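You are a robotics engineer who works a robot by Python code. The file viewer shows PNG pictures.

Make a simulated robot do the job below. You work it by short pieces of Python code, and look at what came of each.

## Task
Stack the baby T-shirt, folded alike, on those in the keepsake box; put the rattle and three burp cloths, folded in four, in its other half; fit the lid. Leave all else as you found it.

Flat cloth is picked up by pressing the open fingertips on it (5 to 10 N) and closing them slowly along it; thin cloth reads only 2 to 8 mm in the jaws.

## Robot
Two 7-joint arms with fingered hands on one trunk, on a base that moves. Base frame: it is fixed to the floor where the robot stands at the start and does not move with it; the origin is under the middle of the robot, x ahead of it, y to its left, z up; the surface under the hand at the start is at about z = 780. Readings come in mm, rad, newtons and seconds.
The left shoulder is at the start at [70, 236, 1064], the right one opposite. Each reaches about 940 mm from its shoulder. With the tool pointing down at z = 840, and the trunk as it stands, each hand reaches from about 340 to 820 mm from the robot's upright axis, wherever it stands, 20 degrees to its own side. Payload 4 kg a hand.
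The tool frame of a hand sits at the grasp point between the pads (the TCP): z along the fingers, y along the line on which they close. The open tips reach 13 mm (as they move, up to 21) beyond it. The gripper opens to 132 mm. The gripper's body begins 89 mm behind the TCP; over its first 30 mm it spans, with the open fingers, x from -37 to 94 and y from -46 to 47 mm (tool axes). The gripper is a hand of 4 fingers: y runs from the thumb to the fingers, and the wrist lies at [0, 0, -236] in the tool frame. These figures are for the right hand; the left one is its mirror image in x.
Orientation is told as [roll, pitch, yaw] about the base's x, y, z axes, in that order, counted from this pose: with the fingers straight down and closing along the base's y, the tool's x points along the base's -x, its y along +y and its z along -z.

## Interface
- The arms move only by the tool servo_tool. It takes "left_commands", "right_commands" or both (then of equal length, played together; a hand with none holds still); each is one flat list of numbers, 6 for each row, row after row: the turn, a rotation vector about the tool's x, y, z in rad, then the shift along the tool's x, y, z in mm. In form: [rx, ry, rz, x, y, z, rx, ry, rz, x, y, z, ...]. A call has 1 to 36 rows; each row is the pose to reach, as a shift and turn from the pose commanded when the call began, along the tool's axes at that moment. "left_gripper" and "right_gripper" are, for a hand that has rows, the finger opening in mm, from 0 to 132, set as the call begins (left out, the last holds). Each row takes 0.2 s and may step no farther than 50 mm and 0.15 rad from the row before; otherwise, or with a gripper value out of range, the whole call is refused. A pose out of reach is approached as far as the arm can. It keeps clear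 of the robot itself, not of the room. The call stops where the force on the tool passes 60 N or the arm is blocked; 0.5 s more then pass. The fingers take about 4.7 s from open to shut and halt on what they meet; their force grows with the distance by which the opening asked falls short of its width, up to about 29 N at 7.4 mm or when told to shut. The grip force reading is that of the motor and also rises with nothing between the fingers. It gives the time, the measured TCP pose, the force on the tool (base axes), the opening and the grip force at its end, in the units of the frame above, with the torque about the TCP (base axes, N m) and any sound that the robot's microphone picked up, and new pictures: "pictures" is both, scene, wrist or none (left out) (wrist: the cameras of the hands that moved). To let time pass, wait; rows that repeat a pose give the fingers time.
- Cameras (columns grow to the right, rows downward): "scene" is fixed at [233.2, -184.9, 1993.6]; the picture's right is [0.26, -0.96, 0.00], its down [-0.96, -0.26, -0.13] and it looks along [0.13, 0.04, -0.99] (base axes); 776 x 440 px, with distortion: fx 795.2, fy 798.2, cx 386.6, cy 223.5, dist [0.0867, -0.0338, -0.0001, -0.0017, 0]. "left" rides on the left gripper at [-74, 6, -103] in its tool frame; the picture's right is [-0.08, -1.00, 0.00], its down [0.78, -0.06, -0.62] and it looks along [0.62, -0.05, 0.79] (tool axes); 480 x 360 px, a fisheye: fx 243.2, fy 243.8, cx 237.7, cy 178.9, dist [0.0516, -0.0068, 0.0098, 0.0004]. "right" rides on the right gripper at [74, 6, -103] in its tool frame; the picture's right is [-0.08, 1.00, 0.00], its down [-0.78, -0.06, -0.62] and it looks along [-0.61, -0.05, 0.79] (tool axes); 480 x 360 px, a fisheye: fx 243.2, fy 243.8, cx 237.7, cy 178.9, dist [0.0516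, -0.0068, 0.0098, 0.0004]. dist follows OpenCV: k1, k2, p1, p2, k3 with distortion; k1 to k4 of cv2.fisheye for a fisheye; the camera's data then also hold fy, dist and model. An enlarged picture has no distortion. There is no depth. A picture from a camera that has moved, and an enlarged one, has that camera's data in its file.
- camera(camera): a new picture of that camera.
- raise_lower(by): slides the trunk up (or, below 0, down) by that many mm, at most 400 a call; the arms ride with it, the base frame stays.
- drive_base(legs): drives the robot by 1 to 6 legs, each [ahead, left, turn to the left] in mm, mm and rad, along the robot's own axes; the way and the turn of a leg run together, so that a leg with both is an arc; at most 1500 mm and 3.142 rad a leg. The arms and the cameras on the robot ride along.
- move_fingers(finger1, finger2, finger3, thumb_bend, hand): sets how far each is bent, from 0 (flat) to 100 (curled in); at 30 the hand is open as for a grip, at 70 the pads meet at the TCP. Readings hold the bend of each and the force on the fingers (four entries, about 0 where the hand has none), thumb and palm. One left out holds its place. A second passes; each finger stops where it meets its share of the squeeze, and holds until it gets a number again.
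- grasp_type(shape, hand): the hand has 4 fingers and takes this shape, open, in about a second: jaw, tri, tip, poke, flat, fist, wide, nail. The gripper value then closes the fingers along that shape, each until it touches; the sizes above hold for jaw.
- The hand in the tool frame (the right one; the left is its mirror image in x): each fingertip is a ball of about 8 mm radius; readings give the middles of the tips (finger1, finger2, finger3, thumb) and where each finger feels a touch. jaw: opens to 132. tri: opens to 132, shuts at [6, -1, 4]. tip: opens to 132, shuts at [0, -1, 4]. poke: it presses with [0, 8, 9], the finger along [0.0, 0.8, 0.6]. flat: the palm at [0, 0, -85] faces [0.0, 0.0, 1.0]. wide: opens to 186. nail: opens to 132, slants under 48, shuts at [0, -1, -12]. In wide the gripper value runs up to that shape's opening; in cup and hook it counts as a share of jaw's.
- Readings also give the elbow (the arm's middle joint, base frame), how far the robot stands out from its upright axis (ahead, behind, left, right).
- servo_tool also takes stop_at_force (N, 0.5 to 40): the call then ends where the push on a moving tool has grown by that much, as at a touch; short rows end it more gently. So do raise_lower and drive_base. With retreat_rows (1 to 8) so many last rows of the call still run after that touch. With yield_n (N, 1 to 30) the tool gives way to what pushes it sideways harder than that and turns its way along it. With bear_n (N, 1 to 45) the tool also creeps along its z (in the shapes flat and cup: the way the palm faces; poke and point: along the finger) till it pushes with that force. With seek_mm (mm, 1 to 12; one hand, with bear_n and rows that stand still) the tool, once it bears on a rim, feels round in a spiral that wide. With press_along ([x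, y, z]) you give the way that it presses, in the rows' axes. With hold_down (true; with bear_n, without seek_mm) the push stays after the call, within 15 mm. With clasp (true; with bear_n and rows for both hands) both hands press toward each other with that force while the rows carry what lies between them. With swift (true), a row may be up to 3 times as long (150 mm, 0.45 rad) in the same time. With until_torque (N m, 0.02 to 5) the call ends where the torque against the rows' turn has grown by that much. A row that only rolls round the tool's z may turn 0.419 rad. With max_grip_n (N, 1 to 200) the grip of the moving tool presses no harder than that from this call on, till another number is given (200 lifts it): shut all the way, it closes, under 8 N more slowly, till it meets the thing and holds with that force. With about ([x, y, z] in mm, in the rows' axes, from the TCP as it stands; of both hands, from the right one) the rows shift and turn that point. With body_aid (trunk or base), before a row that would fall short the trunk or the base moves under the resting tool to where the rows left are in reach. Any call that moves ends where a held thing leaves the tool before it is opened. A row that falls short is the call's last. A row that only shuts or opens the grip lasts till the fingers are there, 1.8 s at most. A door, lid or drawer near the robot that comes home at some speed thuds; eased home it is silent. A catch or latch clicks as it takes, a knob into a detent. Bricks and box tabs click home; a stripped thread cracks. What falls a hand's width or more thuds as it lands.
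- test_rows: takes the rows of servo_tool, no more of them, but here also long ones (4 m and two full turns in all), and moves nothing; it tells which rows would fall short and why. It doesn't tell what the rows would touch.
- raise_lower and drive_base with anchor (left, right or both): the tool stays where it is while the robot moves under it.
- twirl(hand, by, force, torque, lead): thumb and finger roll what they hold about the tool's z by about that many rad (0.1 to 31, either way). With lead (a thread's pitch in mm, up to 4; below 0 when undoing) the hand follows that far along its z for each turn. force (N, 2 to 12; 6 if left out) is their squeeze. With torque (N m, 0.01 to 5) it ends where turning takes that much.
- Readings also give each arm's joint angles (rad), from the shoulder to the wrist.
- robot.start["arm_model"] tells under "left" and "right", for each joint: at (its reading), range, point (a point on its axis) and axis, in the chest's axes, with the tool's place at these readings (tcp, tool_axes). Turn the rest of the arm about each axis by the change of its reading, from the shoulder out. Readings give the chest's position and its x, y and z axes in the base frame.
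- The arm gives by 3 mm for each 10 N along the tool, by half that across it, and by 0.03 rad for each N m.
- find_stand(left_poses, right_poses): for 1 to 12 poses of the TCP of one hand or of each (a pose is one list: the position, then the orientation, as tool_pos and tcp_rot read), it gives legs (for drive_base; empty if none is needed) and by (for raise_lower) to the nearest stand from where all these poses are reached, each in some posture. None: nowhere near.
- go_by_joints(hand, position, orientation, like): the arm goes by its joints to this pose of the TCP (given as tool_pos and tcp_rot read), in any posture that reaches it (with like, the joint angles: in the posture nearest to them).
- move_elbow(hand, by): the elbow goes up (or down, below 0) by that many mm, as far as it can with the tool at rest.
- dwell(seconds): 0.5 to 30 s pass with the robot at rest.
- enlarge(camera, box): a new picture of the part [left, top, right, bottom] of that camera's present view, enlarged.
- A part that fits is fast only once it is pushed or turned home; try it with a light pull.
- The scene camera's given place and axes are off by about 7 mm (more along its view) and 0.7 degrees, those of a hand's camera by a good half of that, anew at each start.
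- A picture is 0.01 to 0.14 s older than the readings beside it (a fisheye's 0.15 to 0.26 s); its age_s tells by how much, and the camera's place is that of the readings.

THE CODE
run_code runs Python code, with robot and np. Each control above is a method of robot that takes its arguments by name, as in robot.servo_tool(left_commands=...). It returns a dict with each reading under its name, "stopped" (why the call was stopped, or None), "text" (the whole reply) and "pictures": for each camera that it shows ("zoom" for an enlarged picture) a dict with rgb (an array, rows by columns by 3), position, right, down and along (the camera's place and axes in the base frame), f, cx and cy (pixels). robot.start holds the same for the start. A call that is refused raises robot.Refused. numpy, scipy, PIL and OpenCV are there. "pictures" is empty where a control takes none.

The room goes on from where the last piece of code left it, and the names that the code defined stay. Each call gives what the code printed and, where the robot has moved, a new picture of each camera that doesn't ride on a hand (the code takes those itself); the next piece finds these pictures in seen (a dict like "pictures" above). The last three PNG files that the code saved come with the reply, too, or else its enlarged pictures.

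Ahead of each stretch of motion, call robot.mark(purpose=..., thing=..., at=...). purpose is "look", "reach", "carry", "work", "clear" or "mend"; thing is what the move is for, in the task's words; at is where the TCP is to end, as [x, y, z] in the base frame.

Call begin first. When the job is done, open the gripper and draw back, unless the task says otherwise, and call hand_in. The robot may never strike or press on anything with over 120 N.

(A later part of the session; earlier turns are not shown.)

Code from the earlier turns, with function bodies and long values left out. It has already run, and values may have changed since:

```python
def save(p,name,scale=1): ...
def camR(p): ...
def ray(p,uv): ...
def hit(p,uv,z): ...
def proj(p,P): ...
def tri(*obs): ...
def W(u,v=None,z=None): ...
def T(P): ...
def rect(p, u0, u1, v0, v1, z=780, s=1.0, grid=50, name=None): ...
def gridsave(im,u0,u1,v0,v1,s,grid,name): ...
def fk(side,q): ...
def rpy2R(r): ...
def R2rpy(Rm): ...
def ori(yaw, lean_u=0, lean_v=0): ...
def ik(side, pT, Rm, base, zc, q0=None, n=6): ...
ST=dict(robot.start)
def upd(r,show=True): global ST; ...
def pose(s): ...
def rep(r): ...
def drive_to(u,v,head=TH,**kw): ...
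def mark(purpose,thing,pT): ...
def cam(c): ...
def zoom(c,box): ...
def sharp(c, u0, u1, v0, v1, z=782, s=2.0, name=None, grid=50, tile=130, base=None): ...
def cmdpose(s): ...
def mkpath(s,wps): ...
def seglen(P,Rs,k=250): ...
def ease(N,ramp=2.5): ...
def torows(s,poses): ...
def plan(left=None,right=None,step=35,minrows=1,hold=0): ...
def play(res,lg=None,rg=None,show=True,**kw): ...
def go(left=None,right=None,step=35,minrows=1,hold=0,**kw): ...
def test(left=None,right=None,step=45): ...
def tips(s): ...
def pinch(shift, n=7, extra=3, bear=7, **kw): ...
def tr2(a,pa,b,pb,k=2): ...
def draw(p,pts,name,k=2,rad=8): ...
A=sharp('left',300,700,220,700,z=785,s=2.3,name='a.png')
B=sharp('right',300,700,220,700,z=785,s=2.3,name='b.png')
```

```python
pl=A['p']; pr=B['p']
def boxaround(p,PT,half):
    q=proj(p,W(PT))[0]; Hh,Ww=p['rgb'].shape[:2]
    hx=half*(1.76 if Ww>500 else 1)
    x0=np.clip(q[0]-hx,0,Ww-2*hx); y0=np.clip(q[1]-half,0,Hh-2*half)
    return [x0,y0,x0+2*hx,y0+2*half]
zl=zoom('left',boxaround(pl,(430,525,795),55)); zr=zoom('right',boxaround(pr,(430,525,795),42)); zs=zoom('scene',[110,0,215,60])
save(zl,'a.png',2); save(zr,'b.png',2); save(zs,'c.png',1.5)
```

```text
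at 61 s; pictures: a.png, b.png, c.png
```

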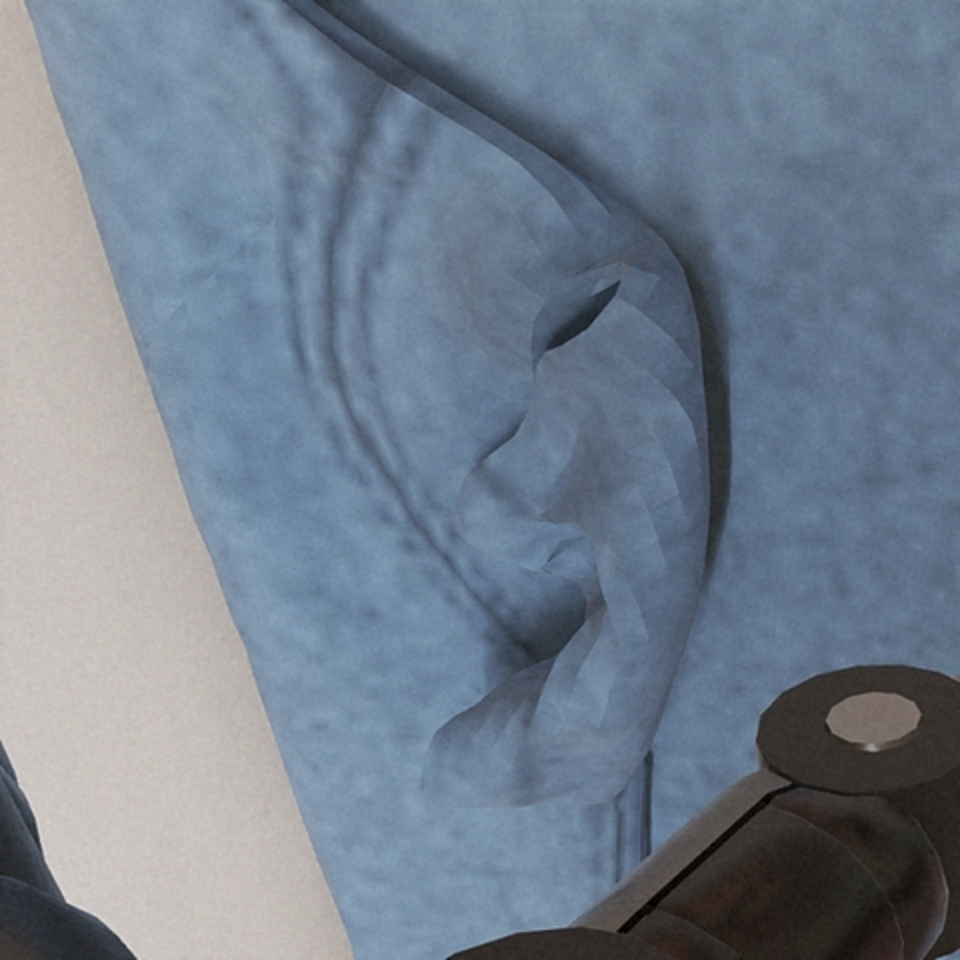

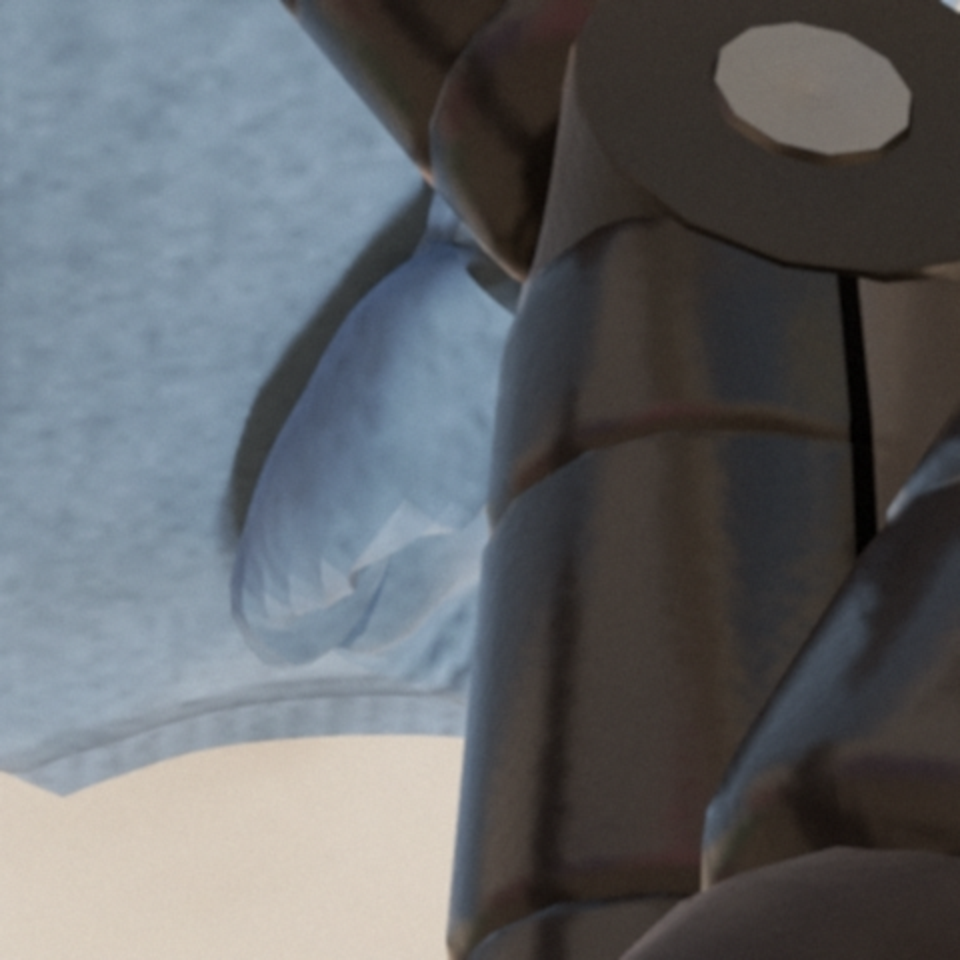

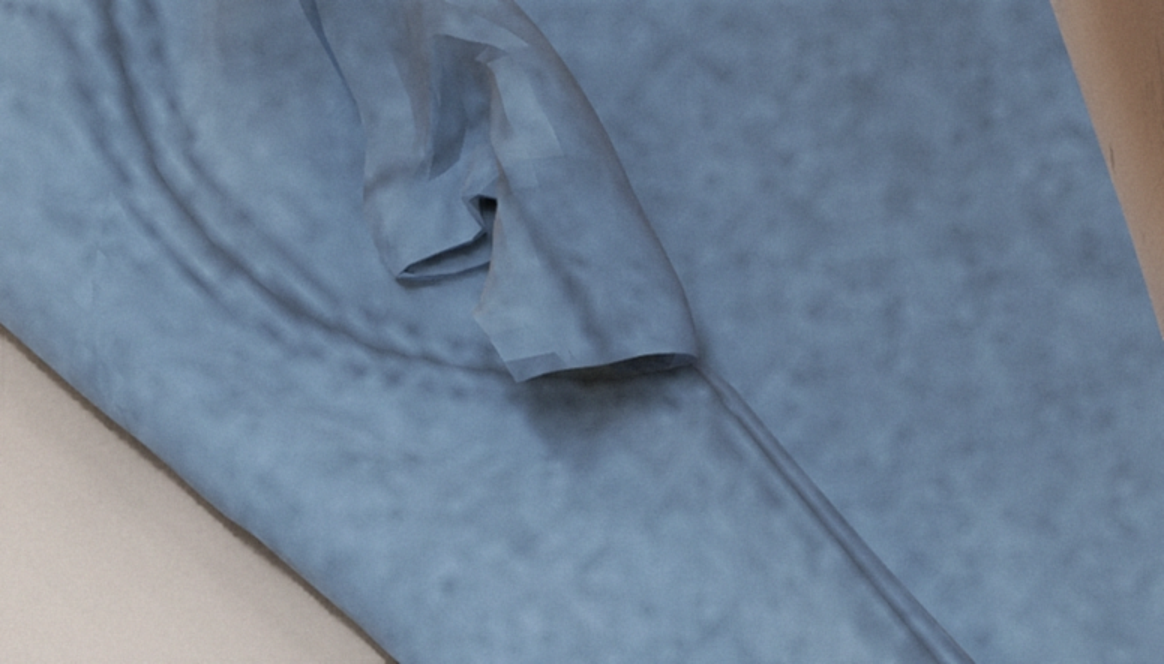

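```python
def tr3(*obs):
    X,res=tri(*[(p,(q[0]/k,q[1]/k)) for p,q,k in obs]); return T(X).round(1),res.round(1)
print('upper corner',tr3((zl,(458,525),2),(zs,(397,278),1.5)))
print('lower corner',tr3((zl,(420,800),2),(zs,(520,381),1.5)))
print('armpit',tr3((zl,(648,755),2),(zs,(698,360),1.5)))
print('notch',tr3((zl,(585,537),2),(zs,(470,197),1.5)))
print('collar tip',T(hit(zr,(31,398),785)))
print('top', tr3((zl,(610,440),2),(zr,(410,507),2)), tr3((zs,(485,58),1.5),(zr,(410,507),2)))
```

```text
upper corner (array([415.6, 519. , 788.1]), array([2.7, 2.7]))
lower corner (array([412. , 484.3, 812.1]), array([3.4, 3.4]))
armpit (array([434.8, 477.5, 786.6]), array([1.2, 1.2]))
notch (array([432.5, 518.5, 787. ]), array([1.2, 1.2]))
collar tip [481.34 636.83 785.  ]
top (array([437.2, 538.6, 794.8]), array([3.9, 3.9])) (array([443.6, 513.5, 815.7]), array([3.5, 3.5]))
at 61 s; pictures: none, as the robot has not moved
```

```python
mark('mend','baby T-shirt',(390,529,799))
r=go(left=[((420,540,870),ori(76)),((389,530,830),ori(70,-2)),(389,530,803)],right=[((550,304,875),ori(90,3)),((568,300,845),ori(90,5)),(570,300,825)],step=22,lg=3)
r=upd(robot.servo_tool(left_commands=[0]*6*4,bear_n=4))
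print(tips('left'),ST['left_bend'])
save(zoom('left',[160,60,340,240]),'a.png',1.5)
r=upd(robot.move_fingers(thumb_bend=22,hand='left'))
print(tips('left'),ST['left_bend'])
save(cam('left'),'b.png',2); save(zoom('scene',[60,0,270,120]),'c.png',1.5)
```

```text
t 63.4 stopped None
  l [389.  529.8 802.8] yaw 70.0 z [ 0.04  0.   -1.  ] F [-0.2  0.2 -0.4] w 2.2 g 0.0 ff [0.1, 0.1, 0.0, 0.0, 0.1, 0.0] q [1.91, 0.37, -2.12, 2.18, -1.06, -0.01, -0.19]
  r [570.9 300.5 825.4] yaw 89.7 z [-0.08  0.   -1.  ] F [-0.3 -0.   0.2] w 20.9 g 0.1 ff [0.0, 0.0, 0.0, 0.0, 0.1, 0.0] q [1.88, 0.3, -2.2, 1.43, -1.12, 0.44, -0.46]
  | left joints allow a turn about the tool's z of: [2.967, -3.142] | right joints allow a turn about the tool's z of: [3.491, -2.618]
t 64.7 stopped None
  l [388.8 529.4 797.4] yaw 70.1 z [ 0.04  0.   -1.  ] F [-0.   0.3  0.2] w 2.9 g 0.1 ff [0.0, 0.0, 0.1, 0.0, 0.0, 0.1] q [1.89, 0.36, -2.13, 2.17, -1.05, -0.02, -0.19]
  r [570.8 300.4 825.6] yaw 89.7 z [-0.08  0.   -1.  ] F [-0.4  0.2  0.2] w 20.9 g 0.0 ff [0.0, 0.0, 0.0, 0.1, 0.0, 0.1] q [1.88, 0.3, -2.2, 1.43, -1.12, 0.44, -0.46]
  | left joints allow a turn about the tool's z of: [2.793, -3.142]
[[299.91 586.07 806.64]
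 [380.8  533.32 792.32]
 [290.69 540.04 800.71]
 [399.62 525.75 793.58]] [1.0, 69.0, 6.0, 69.0]
t 66.0 stopped None
  l [388.8 529.4 797.4] yaw 70.1 z [ 0.04  0.   -1.  ] F [-0.2  0.5  0.1] w 138.2 g 0.1 ff [0.0, 0.0, 0.0, 0.0, 0.0, 0.1] q [1.89, 0.36, -2.13, 2.17, -1.05, -0.02, -0.19]
  r [570.8 300.4 825.6] yaw 89.7 z [-0.08  0.   -1.  ] F [-0.2  0.1  0.1] w 20.9 g 0.1 ff [0.0, 0.1, 0.1, 0.0, 0.1, 0.0] q [1.88, 0.3, -2.2, 1.43, -1.12, 0.44, -0.46]
[[299.91 586.07 806.64]
 [380.8  533.32 792.32]
 [290.69 540.04 800.71]
 [433.72 513.35 791.57]] [1.0, 69.0, 6.0, 53.0]
at 67 s; pictures: scene, a.png, b.png, c.png
```

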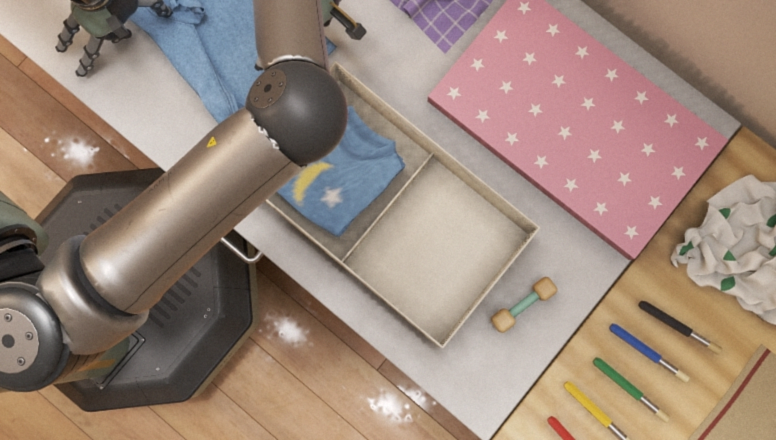

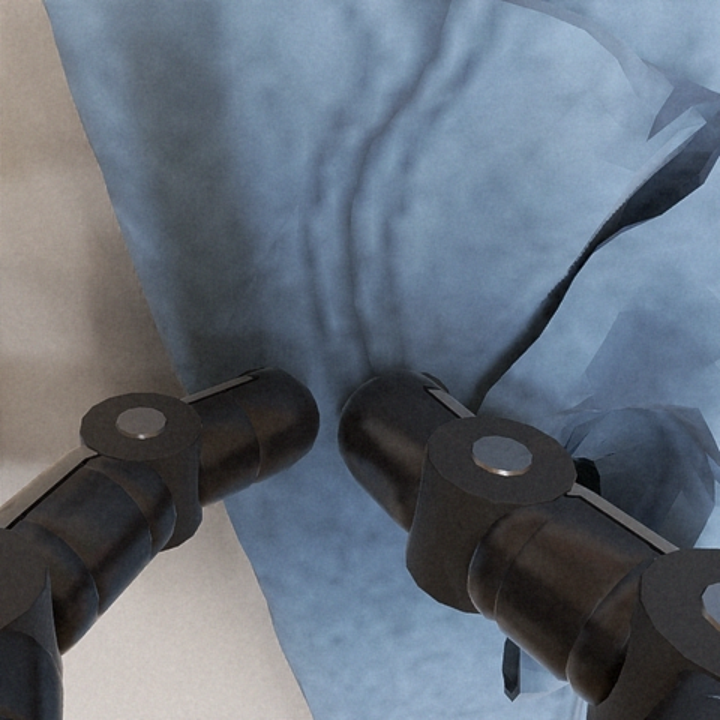

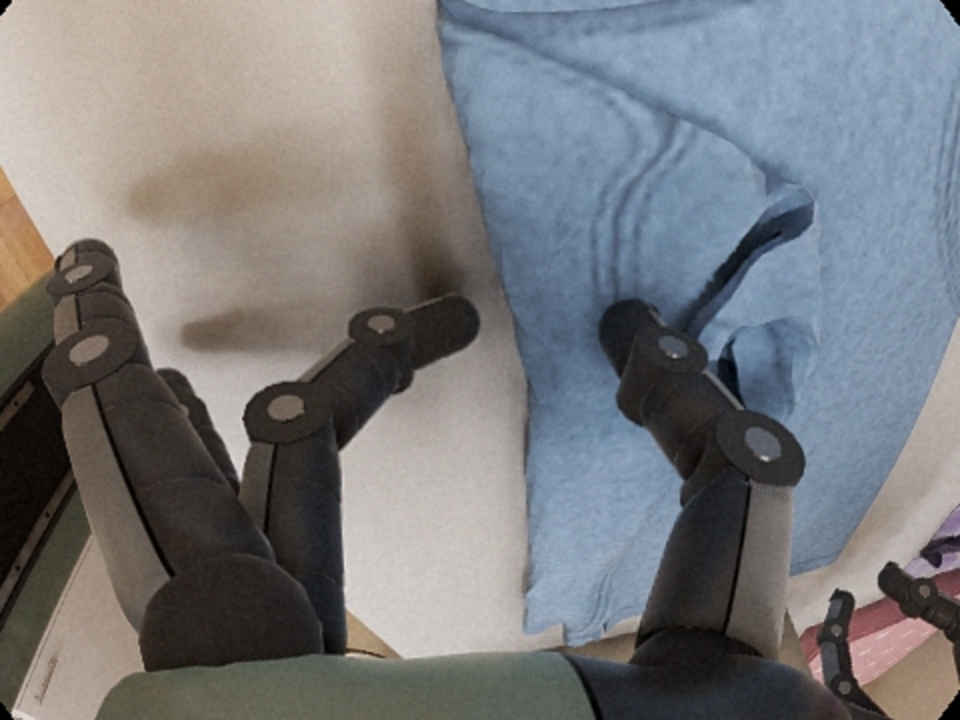

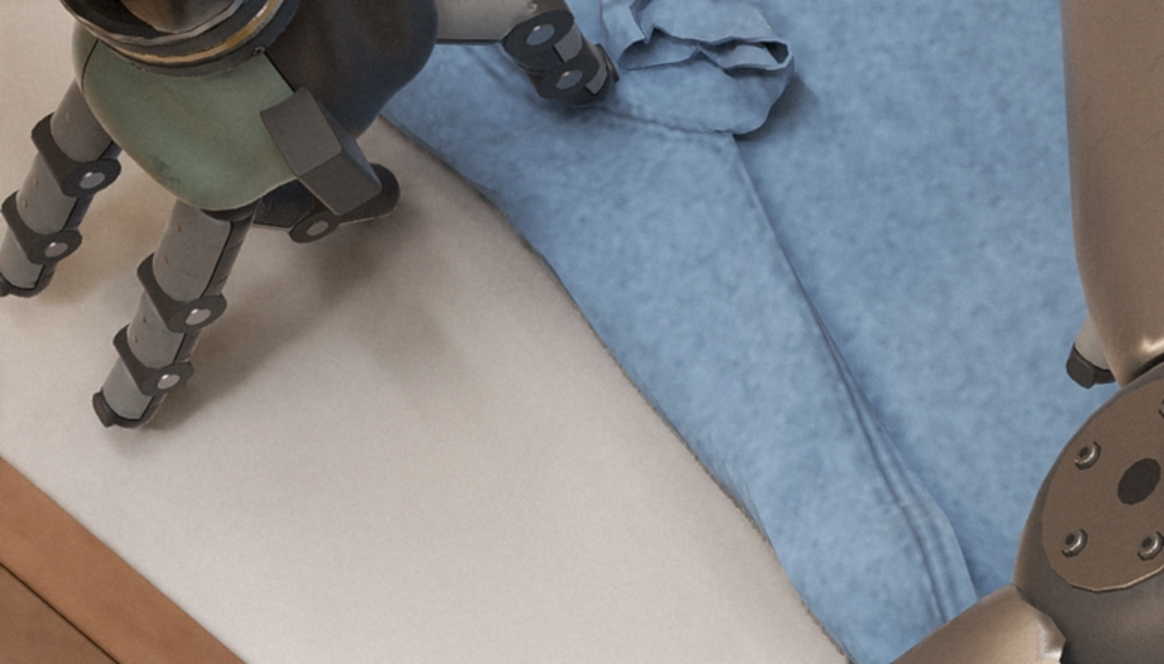

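```python
A=sharp('left',300,640,220,680,z=785,s=2.5,name='a.png'); C=sharp('scene',300,640,220,680,z=785,s=2.5,name='c.png')
print(open('now.json').read()[:1500])
pl=A['p']; print('thumb px',proj(pl,W(tips('left')[3]))*2)
save(pl,'b.png',2)
```

```text
{"scene": "pics/253_scene"}
thumb px [[638.98 331.67]]
at 69 s; pictures: a.png, c.png, b.png
```

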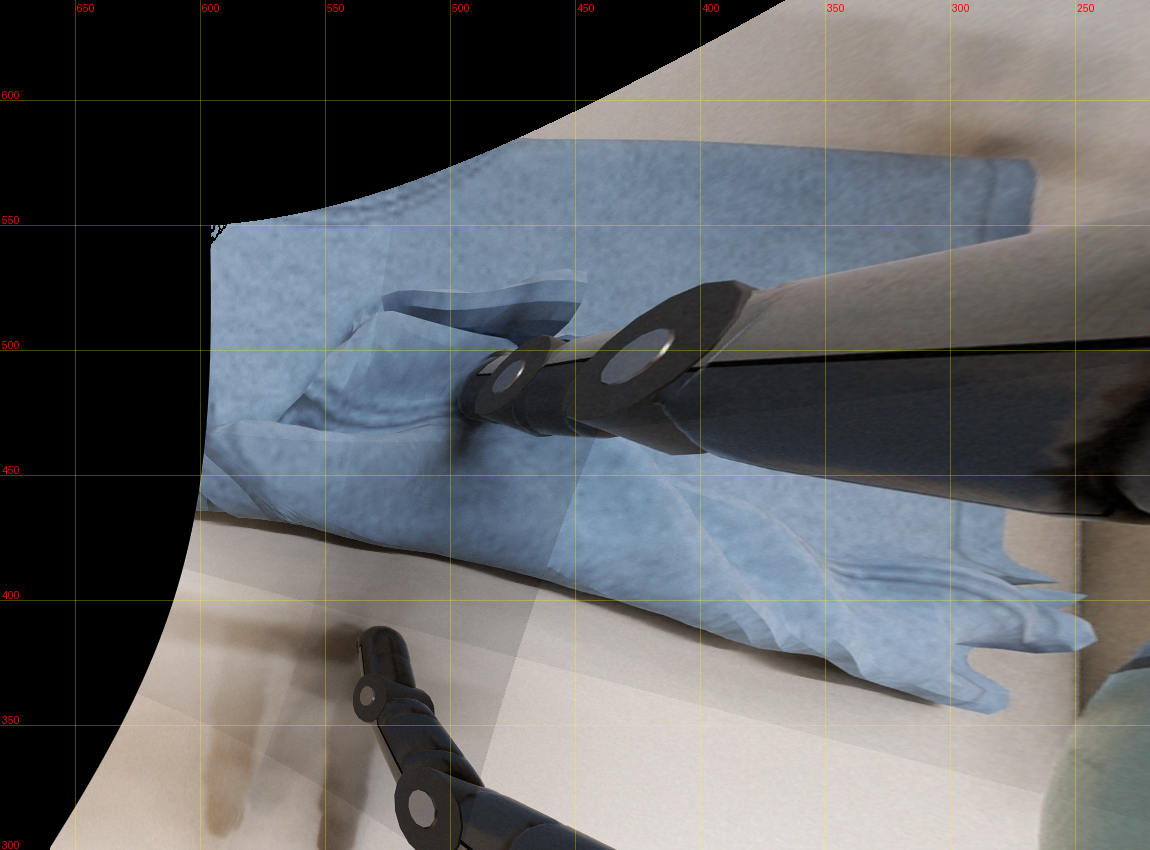

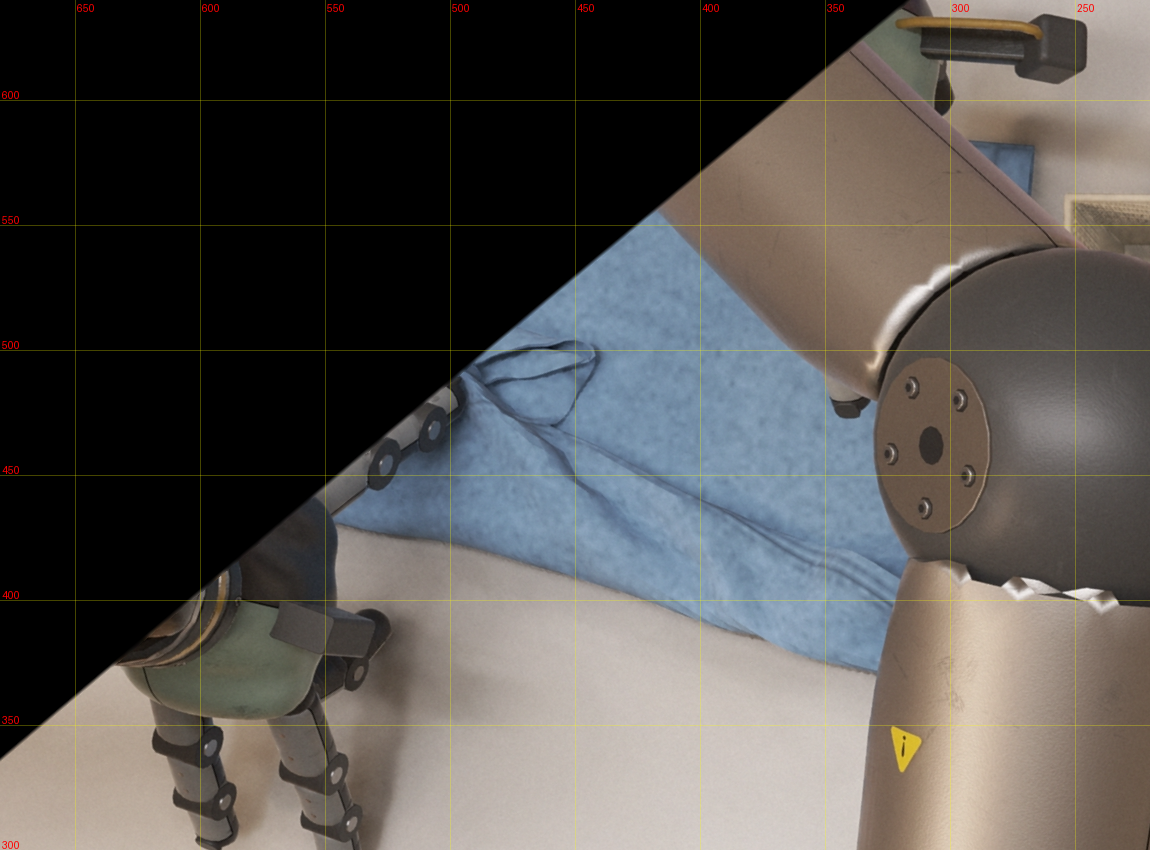

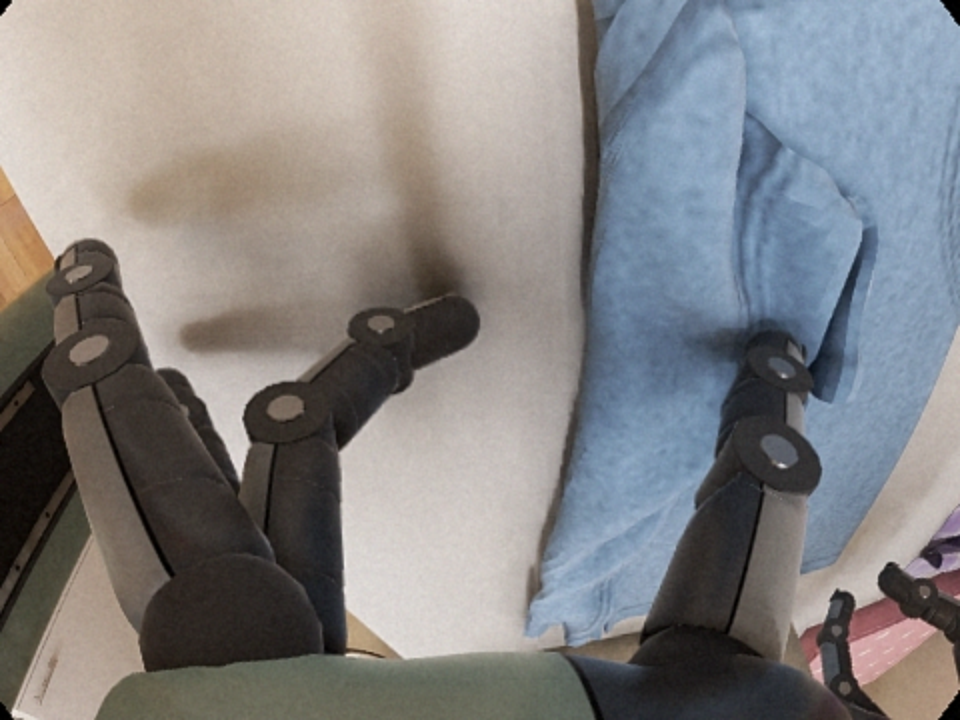

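```python
r=upd(robot.move_fingers(thumb_bend=60,hand='left'),False)
r=upd(robot.dwell(seconds=1.0))
print(tips('left'),ST['left_bend'])
A=sharp('left',300,640,220,680,z=785,s=2.5,name='a.png'); C=sharp('scene',300,640,220,680,z=785,s=2.5,name='c.png'); save(A['p'],'b.png',2)
```

```text
t 71.3 stopped None
  l [389.5 530.2 797.7] yaw 70.0 z [ 0.04  0.   -1.  ] F [ 0.7 -0.3  0.7] w 127.6 g 0.1 ff [0.0, 0.0, 0.0, 0.0, 0.1, 0.1] q [1.9, 0.37, -2.13, 2.17, -1.05, -0.02, -0.2]
  r [570.8 300.4 825.5] yaw 89.7 z [-0.08  0.   -1.  ] F [-0.2  0.2  0. ] w 20.9 g 0.0 ff [0.1, 0.1, 0.0, 0.1, 0.0, 0.0] q [1.88, 0.3, -2.2, 1.43, -1.12, 0.44, -0.46]
[[300.76 587.03 806.73]
 [380.78 533.88 791.67]
 [291.45 541.01 800.82]
 [423.97 516.87 792.38]] [1.0, 69.0, 6.0, 59.0]
at 72 s; pictures: scene, a.png, c.png, b.png
```

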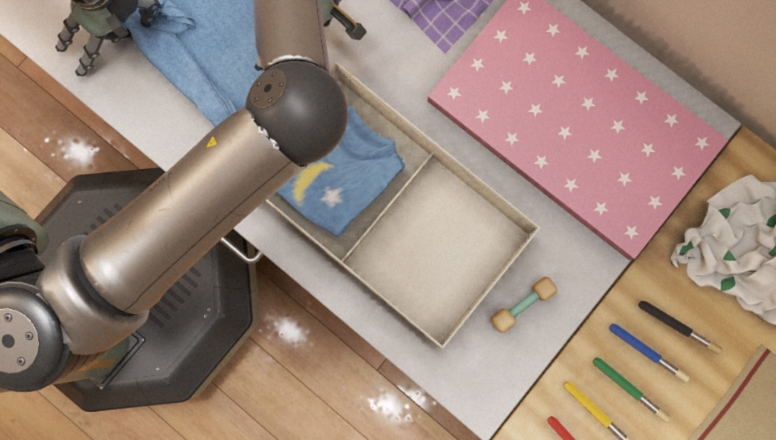

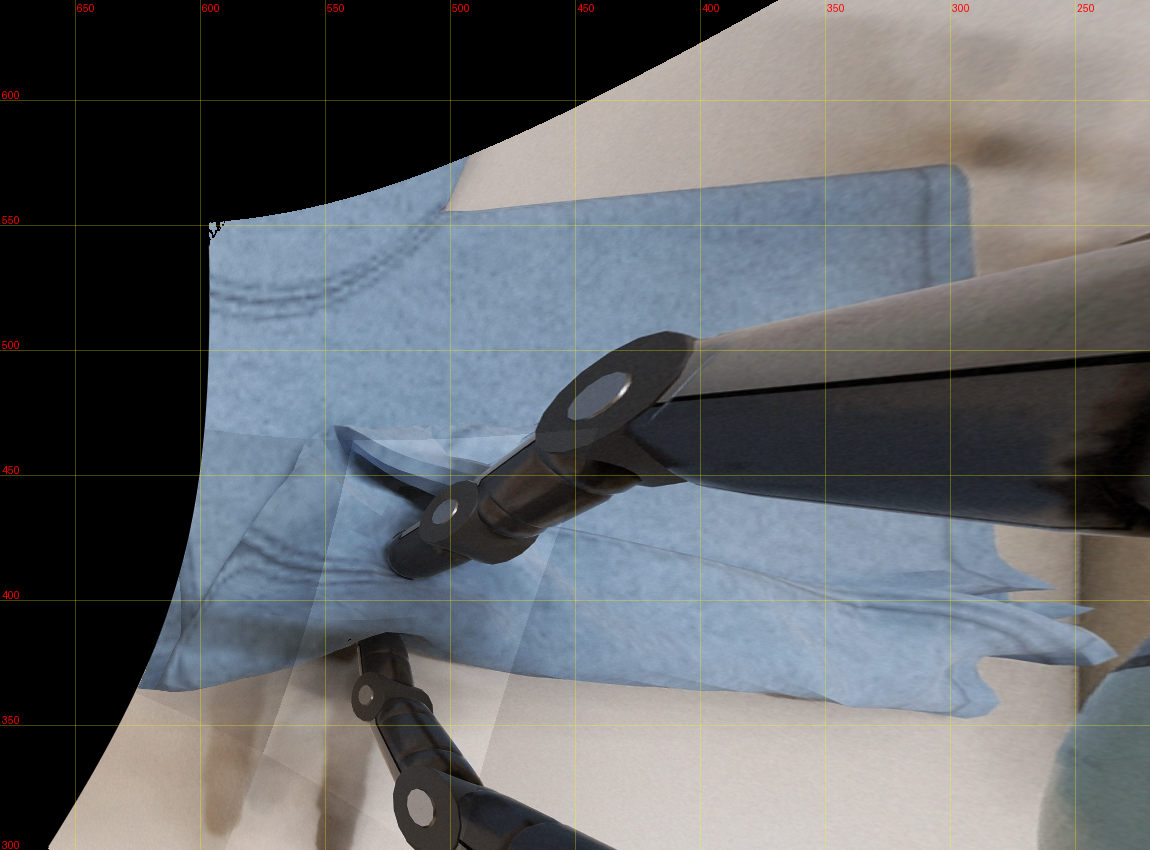

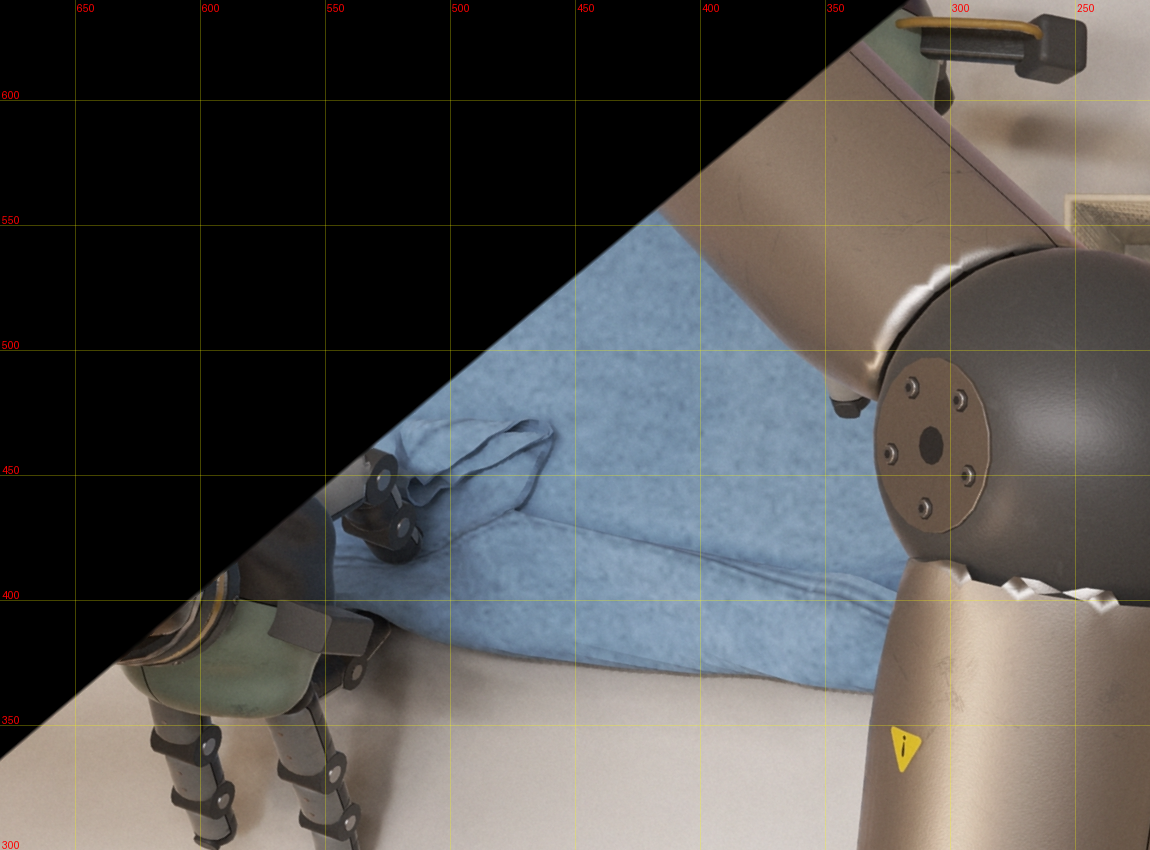

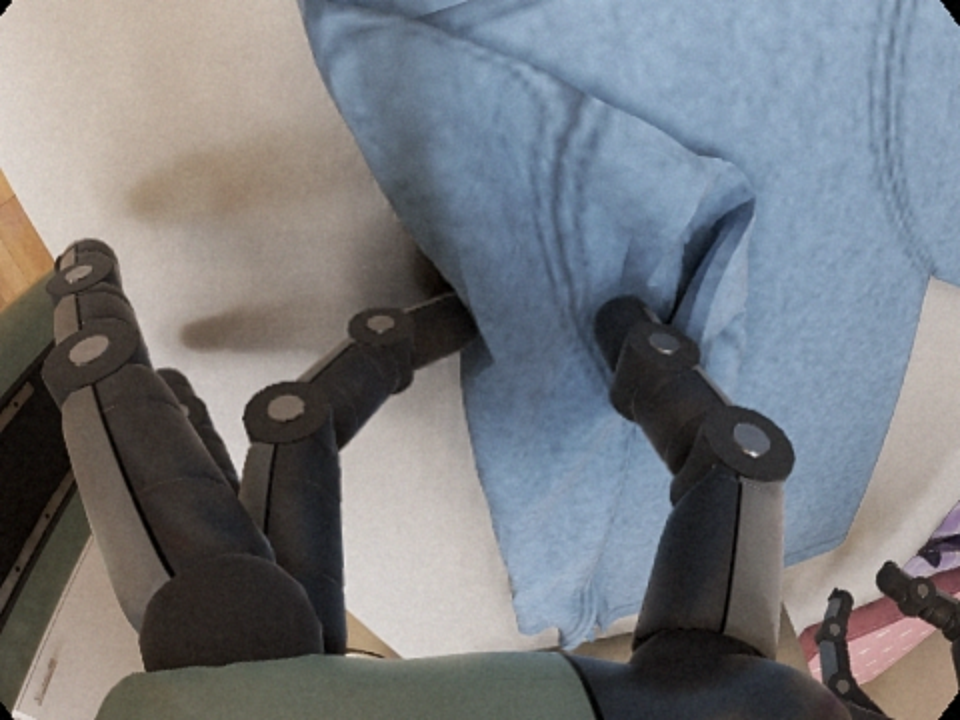

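```python
r=go(left=[(380,531,808),((395,545,850),ori(80)),((430,560,890),ori(90))],step=20,lg=50)
print(tips('left'),ST['left_bend'])
A=sharp('left',300,680,220,680,z=785,s=2.5,name='a.png'); C=sharp('scene',300,680,220,680,z=785,s=2.5,name='c.png'); B=sharp('right',300,680,220,680,z=785,s=2.5,name='b.png')
```

```text
t 74.2 stopped None
  l [429.8 559.7 890.4] yaw 90.2 z [-0. -0. -1.] F [-0.1  0.2 -0.3] w 49.5 g 0.1 ff [0.0, 0.1, 0.0, 0.1, 0.1, 0.0] q [2.07, 0.5, -2.04, 2.11, -1.16, 0.26, -0.01]
  r [570.7 300.6 825.6] yaw 89.7 z [-0.08  0.   -1.  ] F [-0.1  0.3  0.3] w 20.9 g 0.0 ff [0.0, 0.0, 0.0, 0.0, 0.0, 0.0] q [1.88, 0.3, -2.2, 1.43, -1.11, 0.44, -0.46]
  | left joints allow a turn about the tool's z of: [3.142, -2.967]
[[327.27 582.59 903.01]
 [397.29 559.61 885.3 ]
 [334.2  536.11 897.49]
 [464.09 560.11 887.  ]] [1.0, 55.0, 6.0, 55.0]
at 74 s; pictures: scene, a.png, c.png, b.png
```

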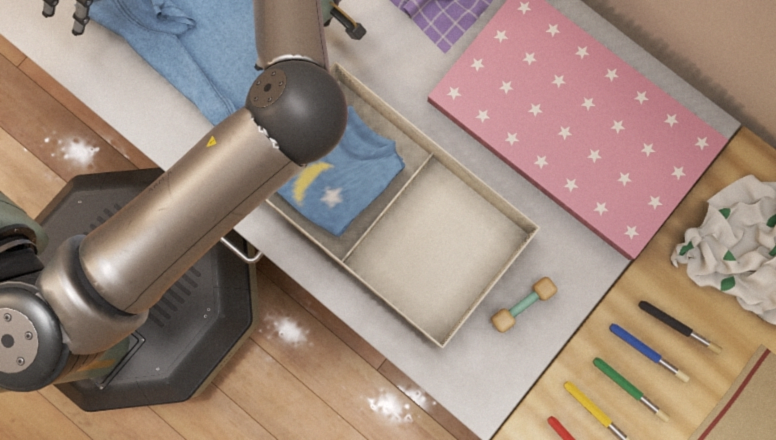

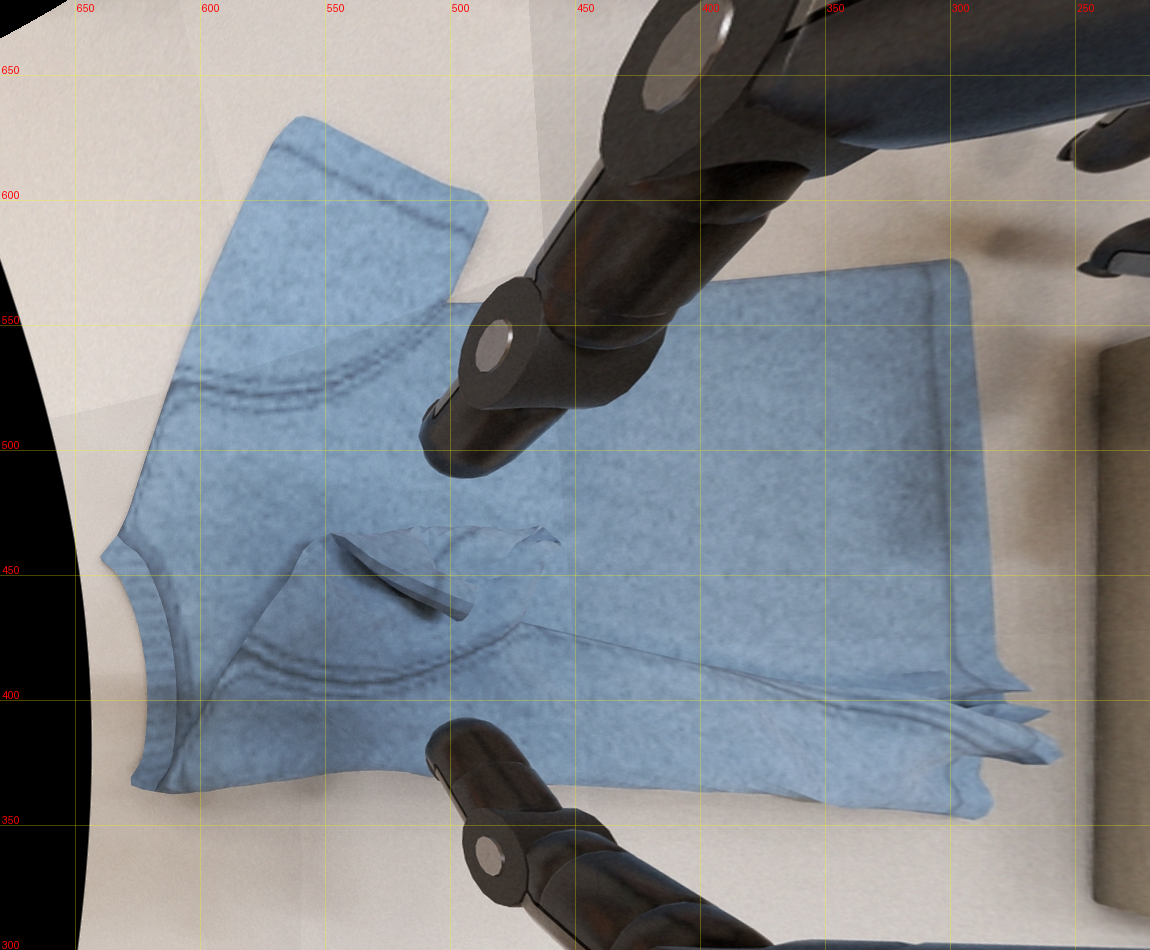

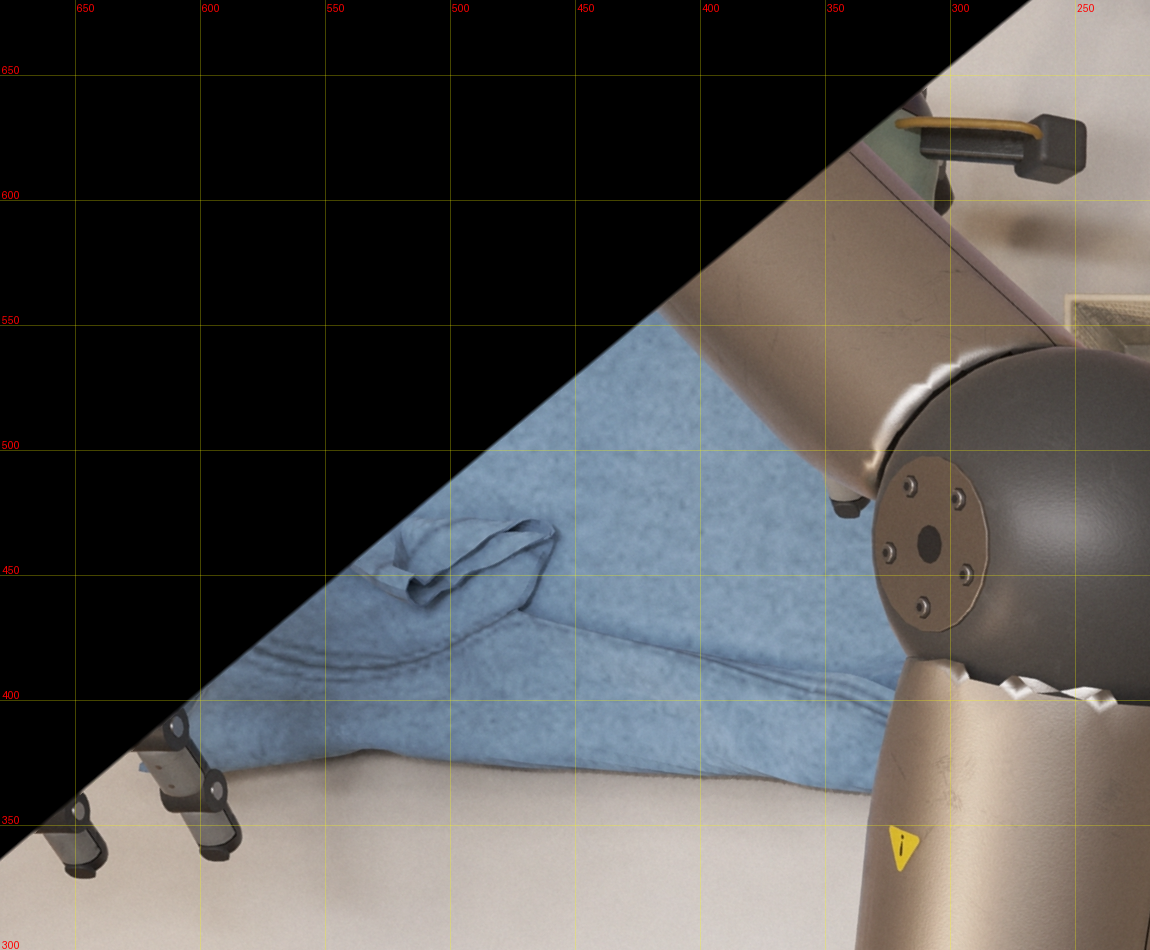

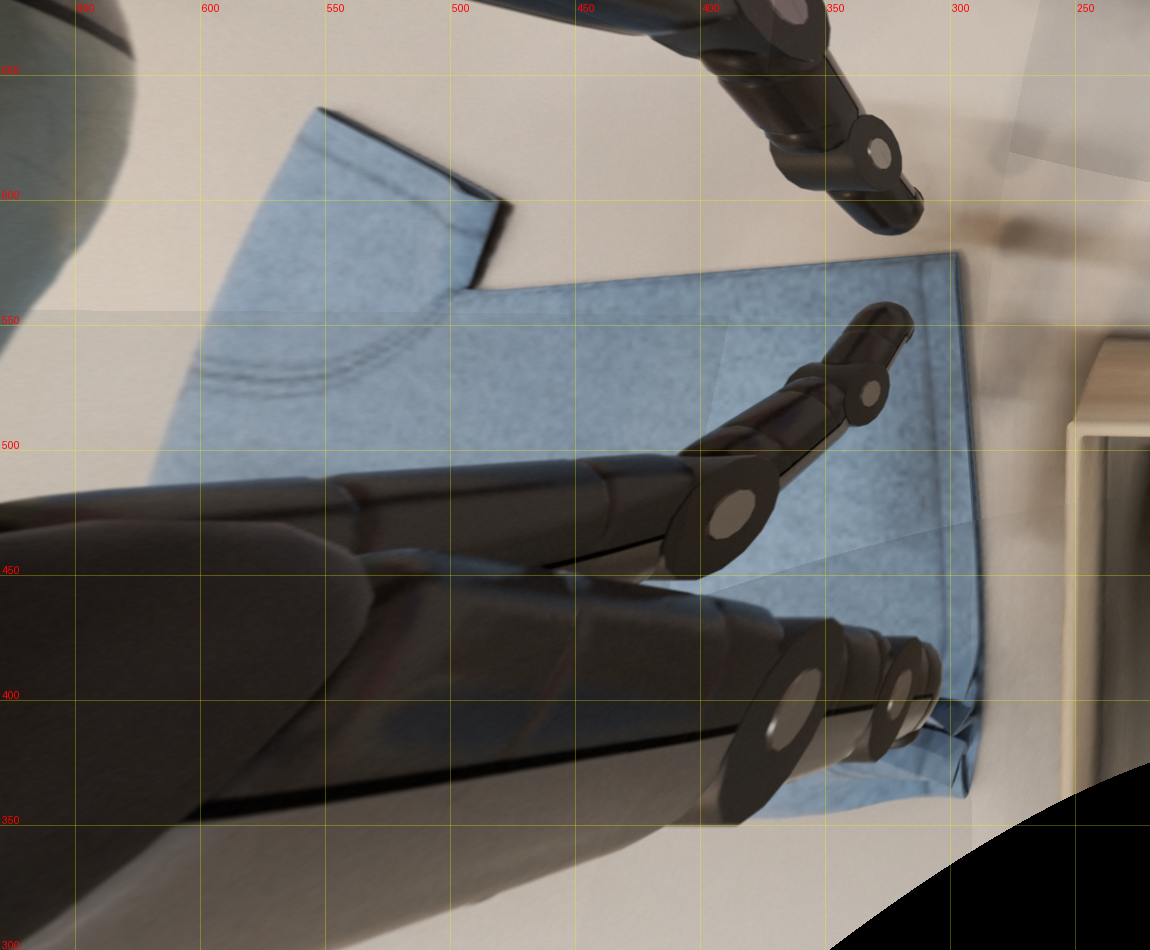

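```python
pl=A['p']; pr=B['p']
zl=zoom('left',boxaround(pl,(450,505,798),45)); zl2=zoom('left',boxaround(pl,(390,295,798),30)); zs=zoom('scene',[110,0,215,60])
save(zl,'a.png',2); save(zl2,'b.png',2); save(zs,'c.png',1.5)
```

```text
at 74 s; pictures: a.png, b.png, c.png
```

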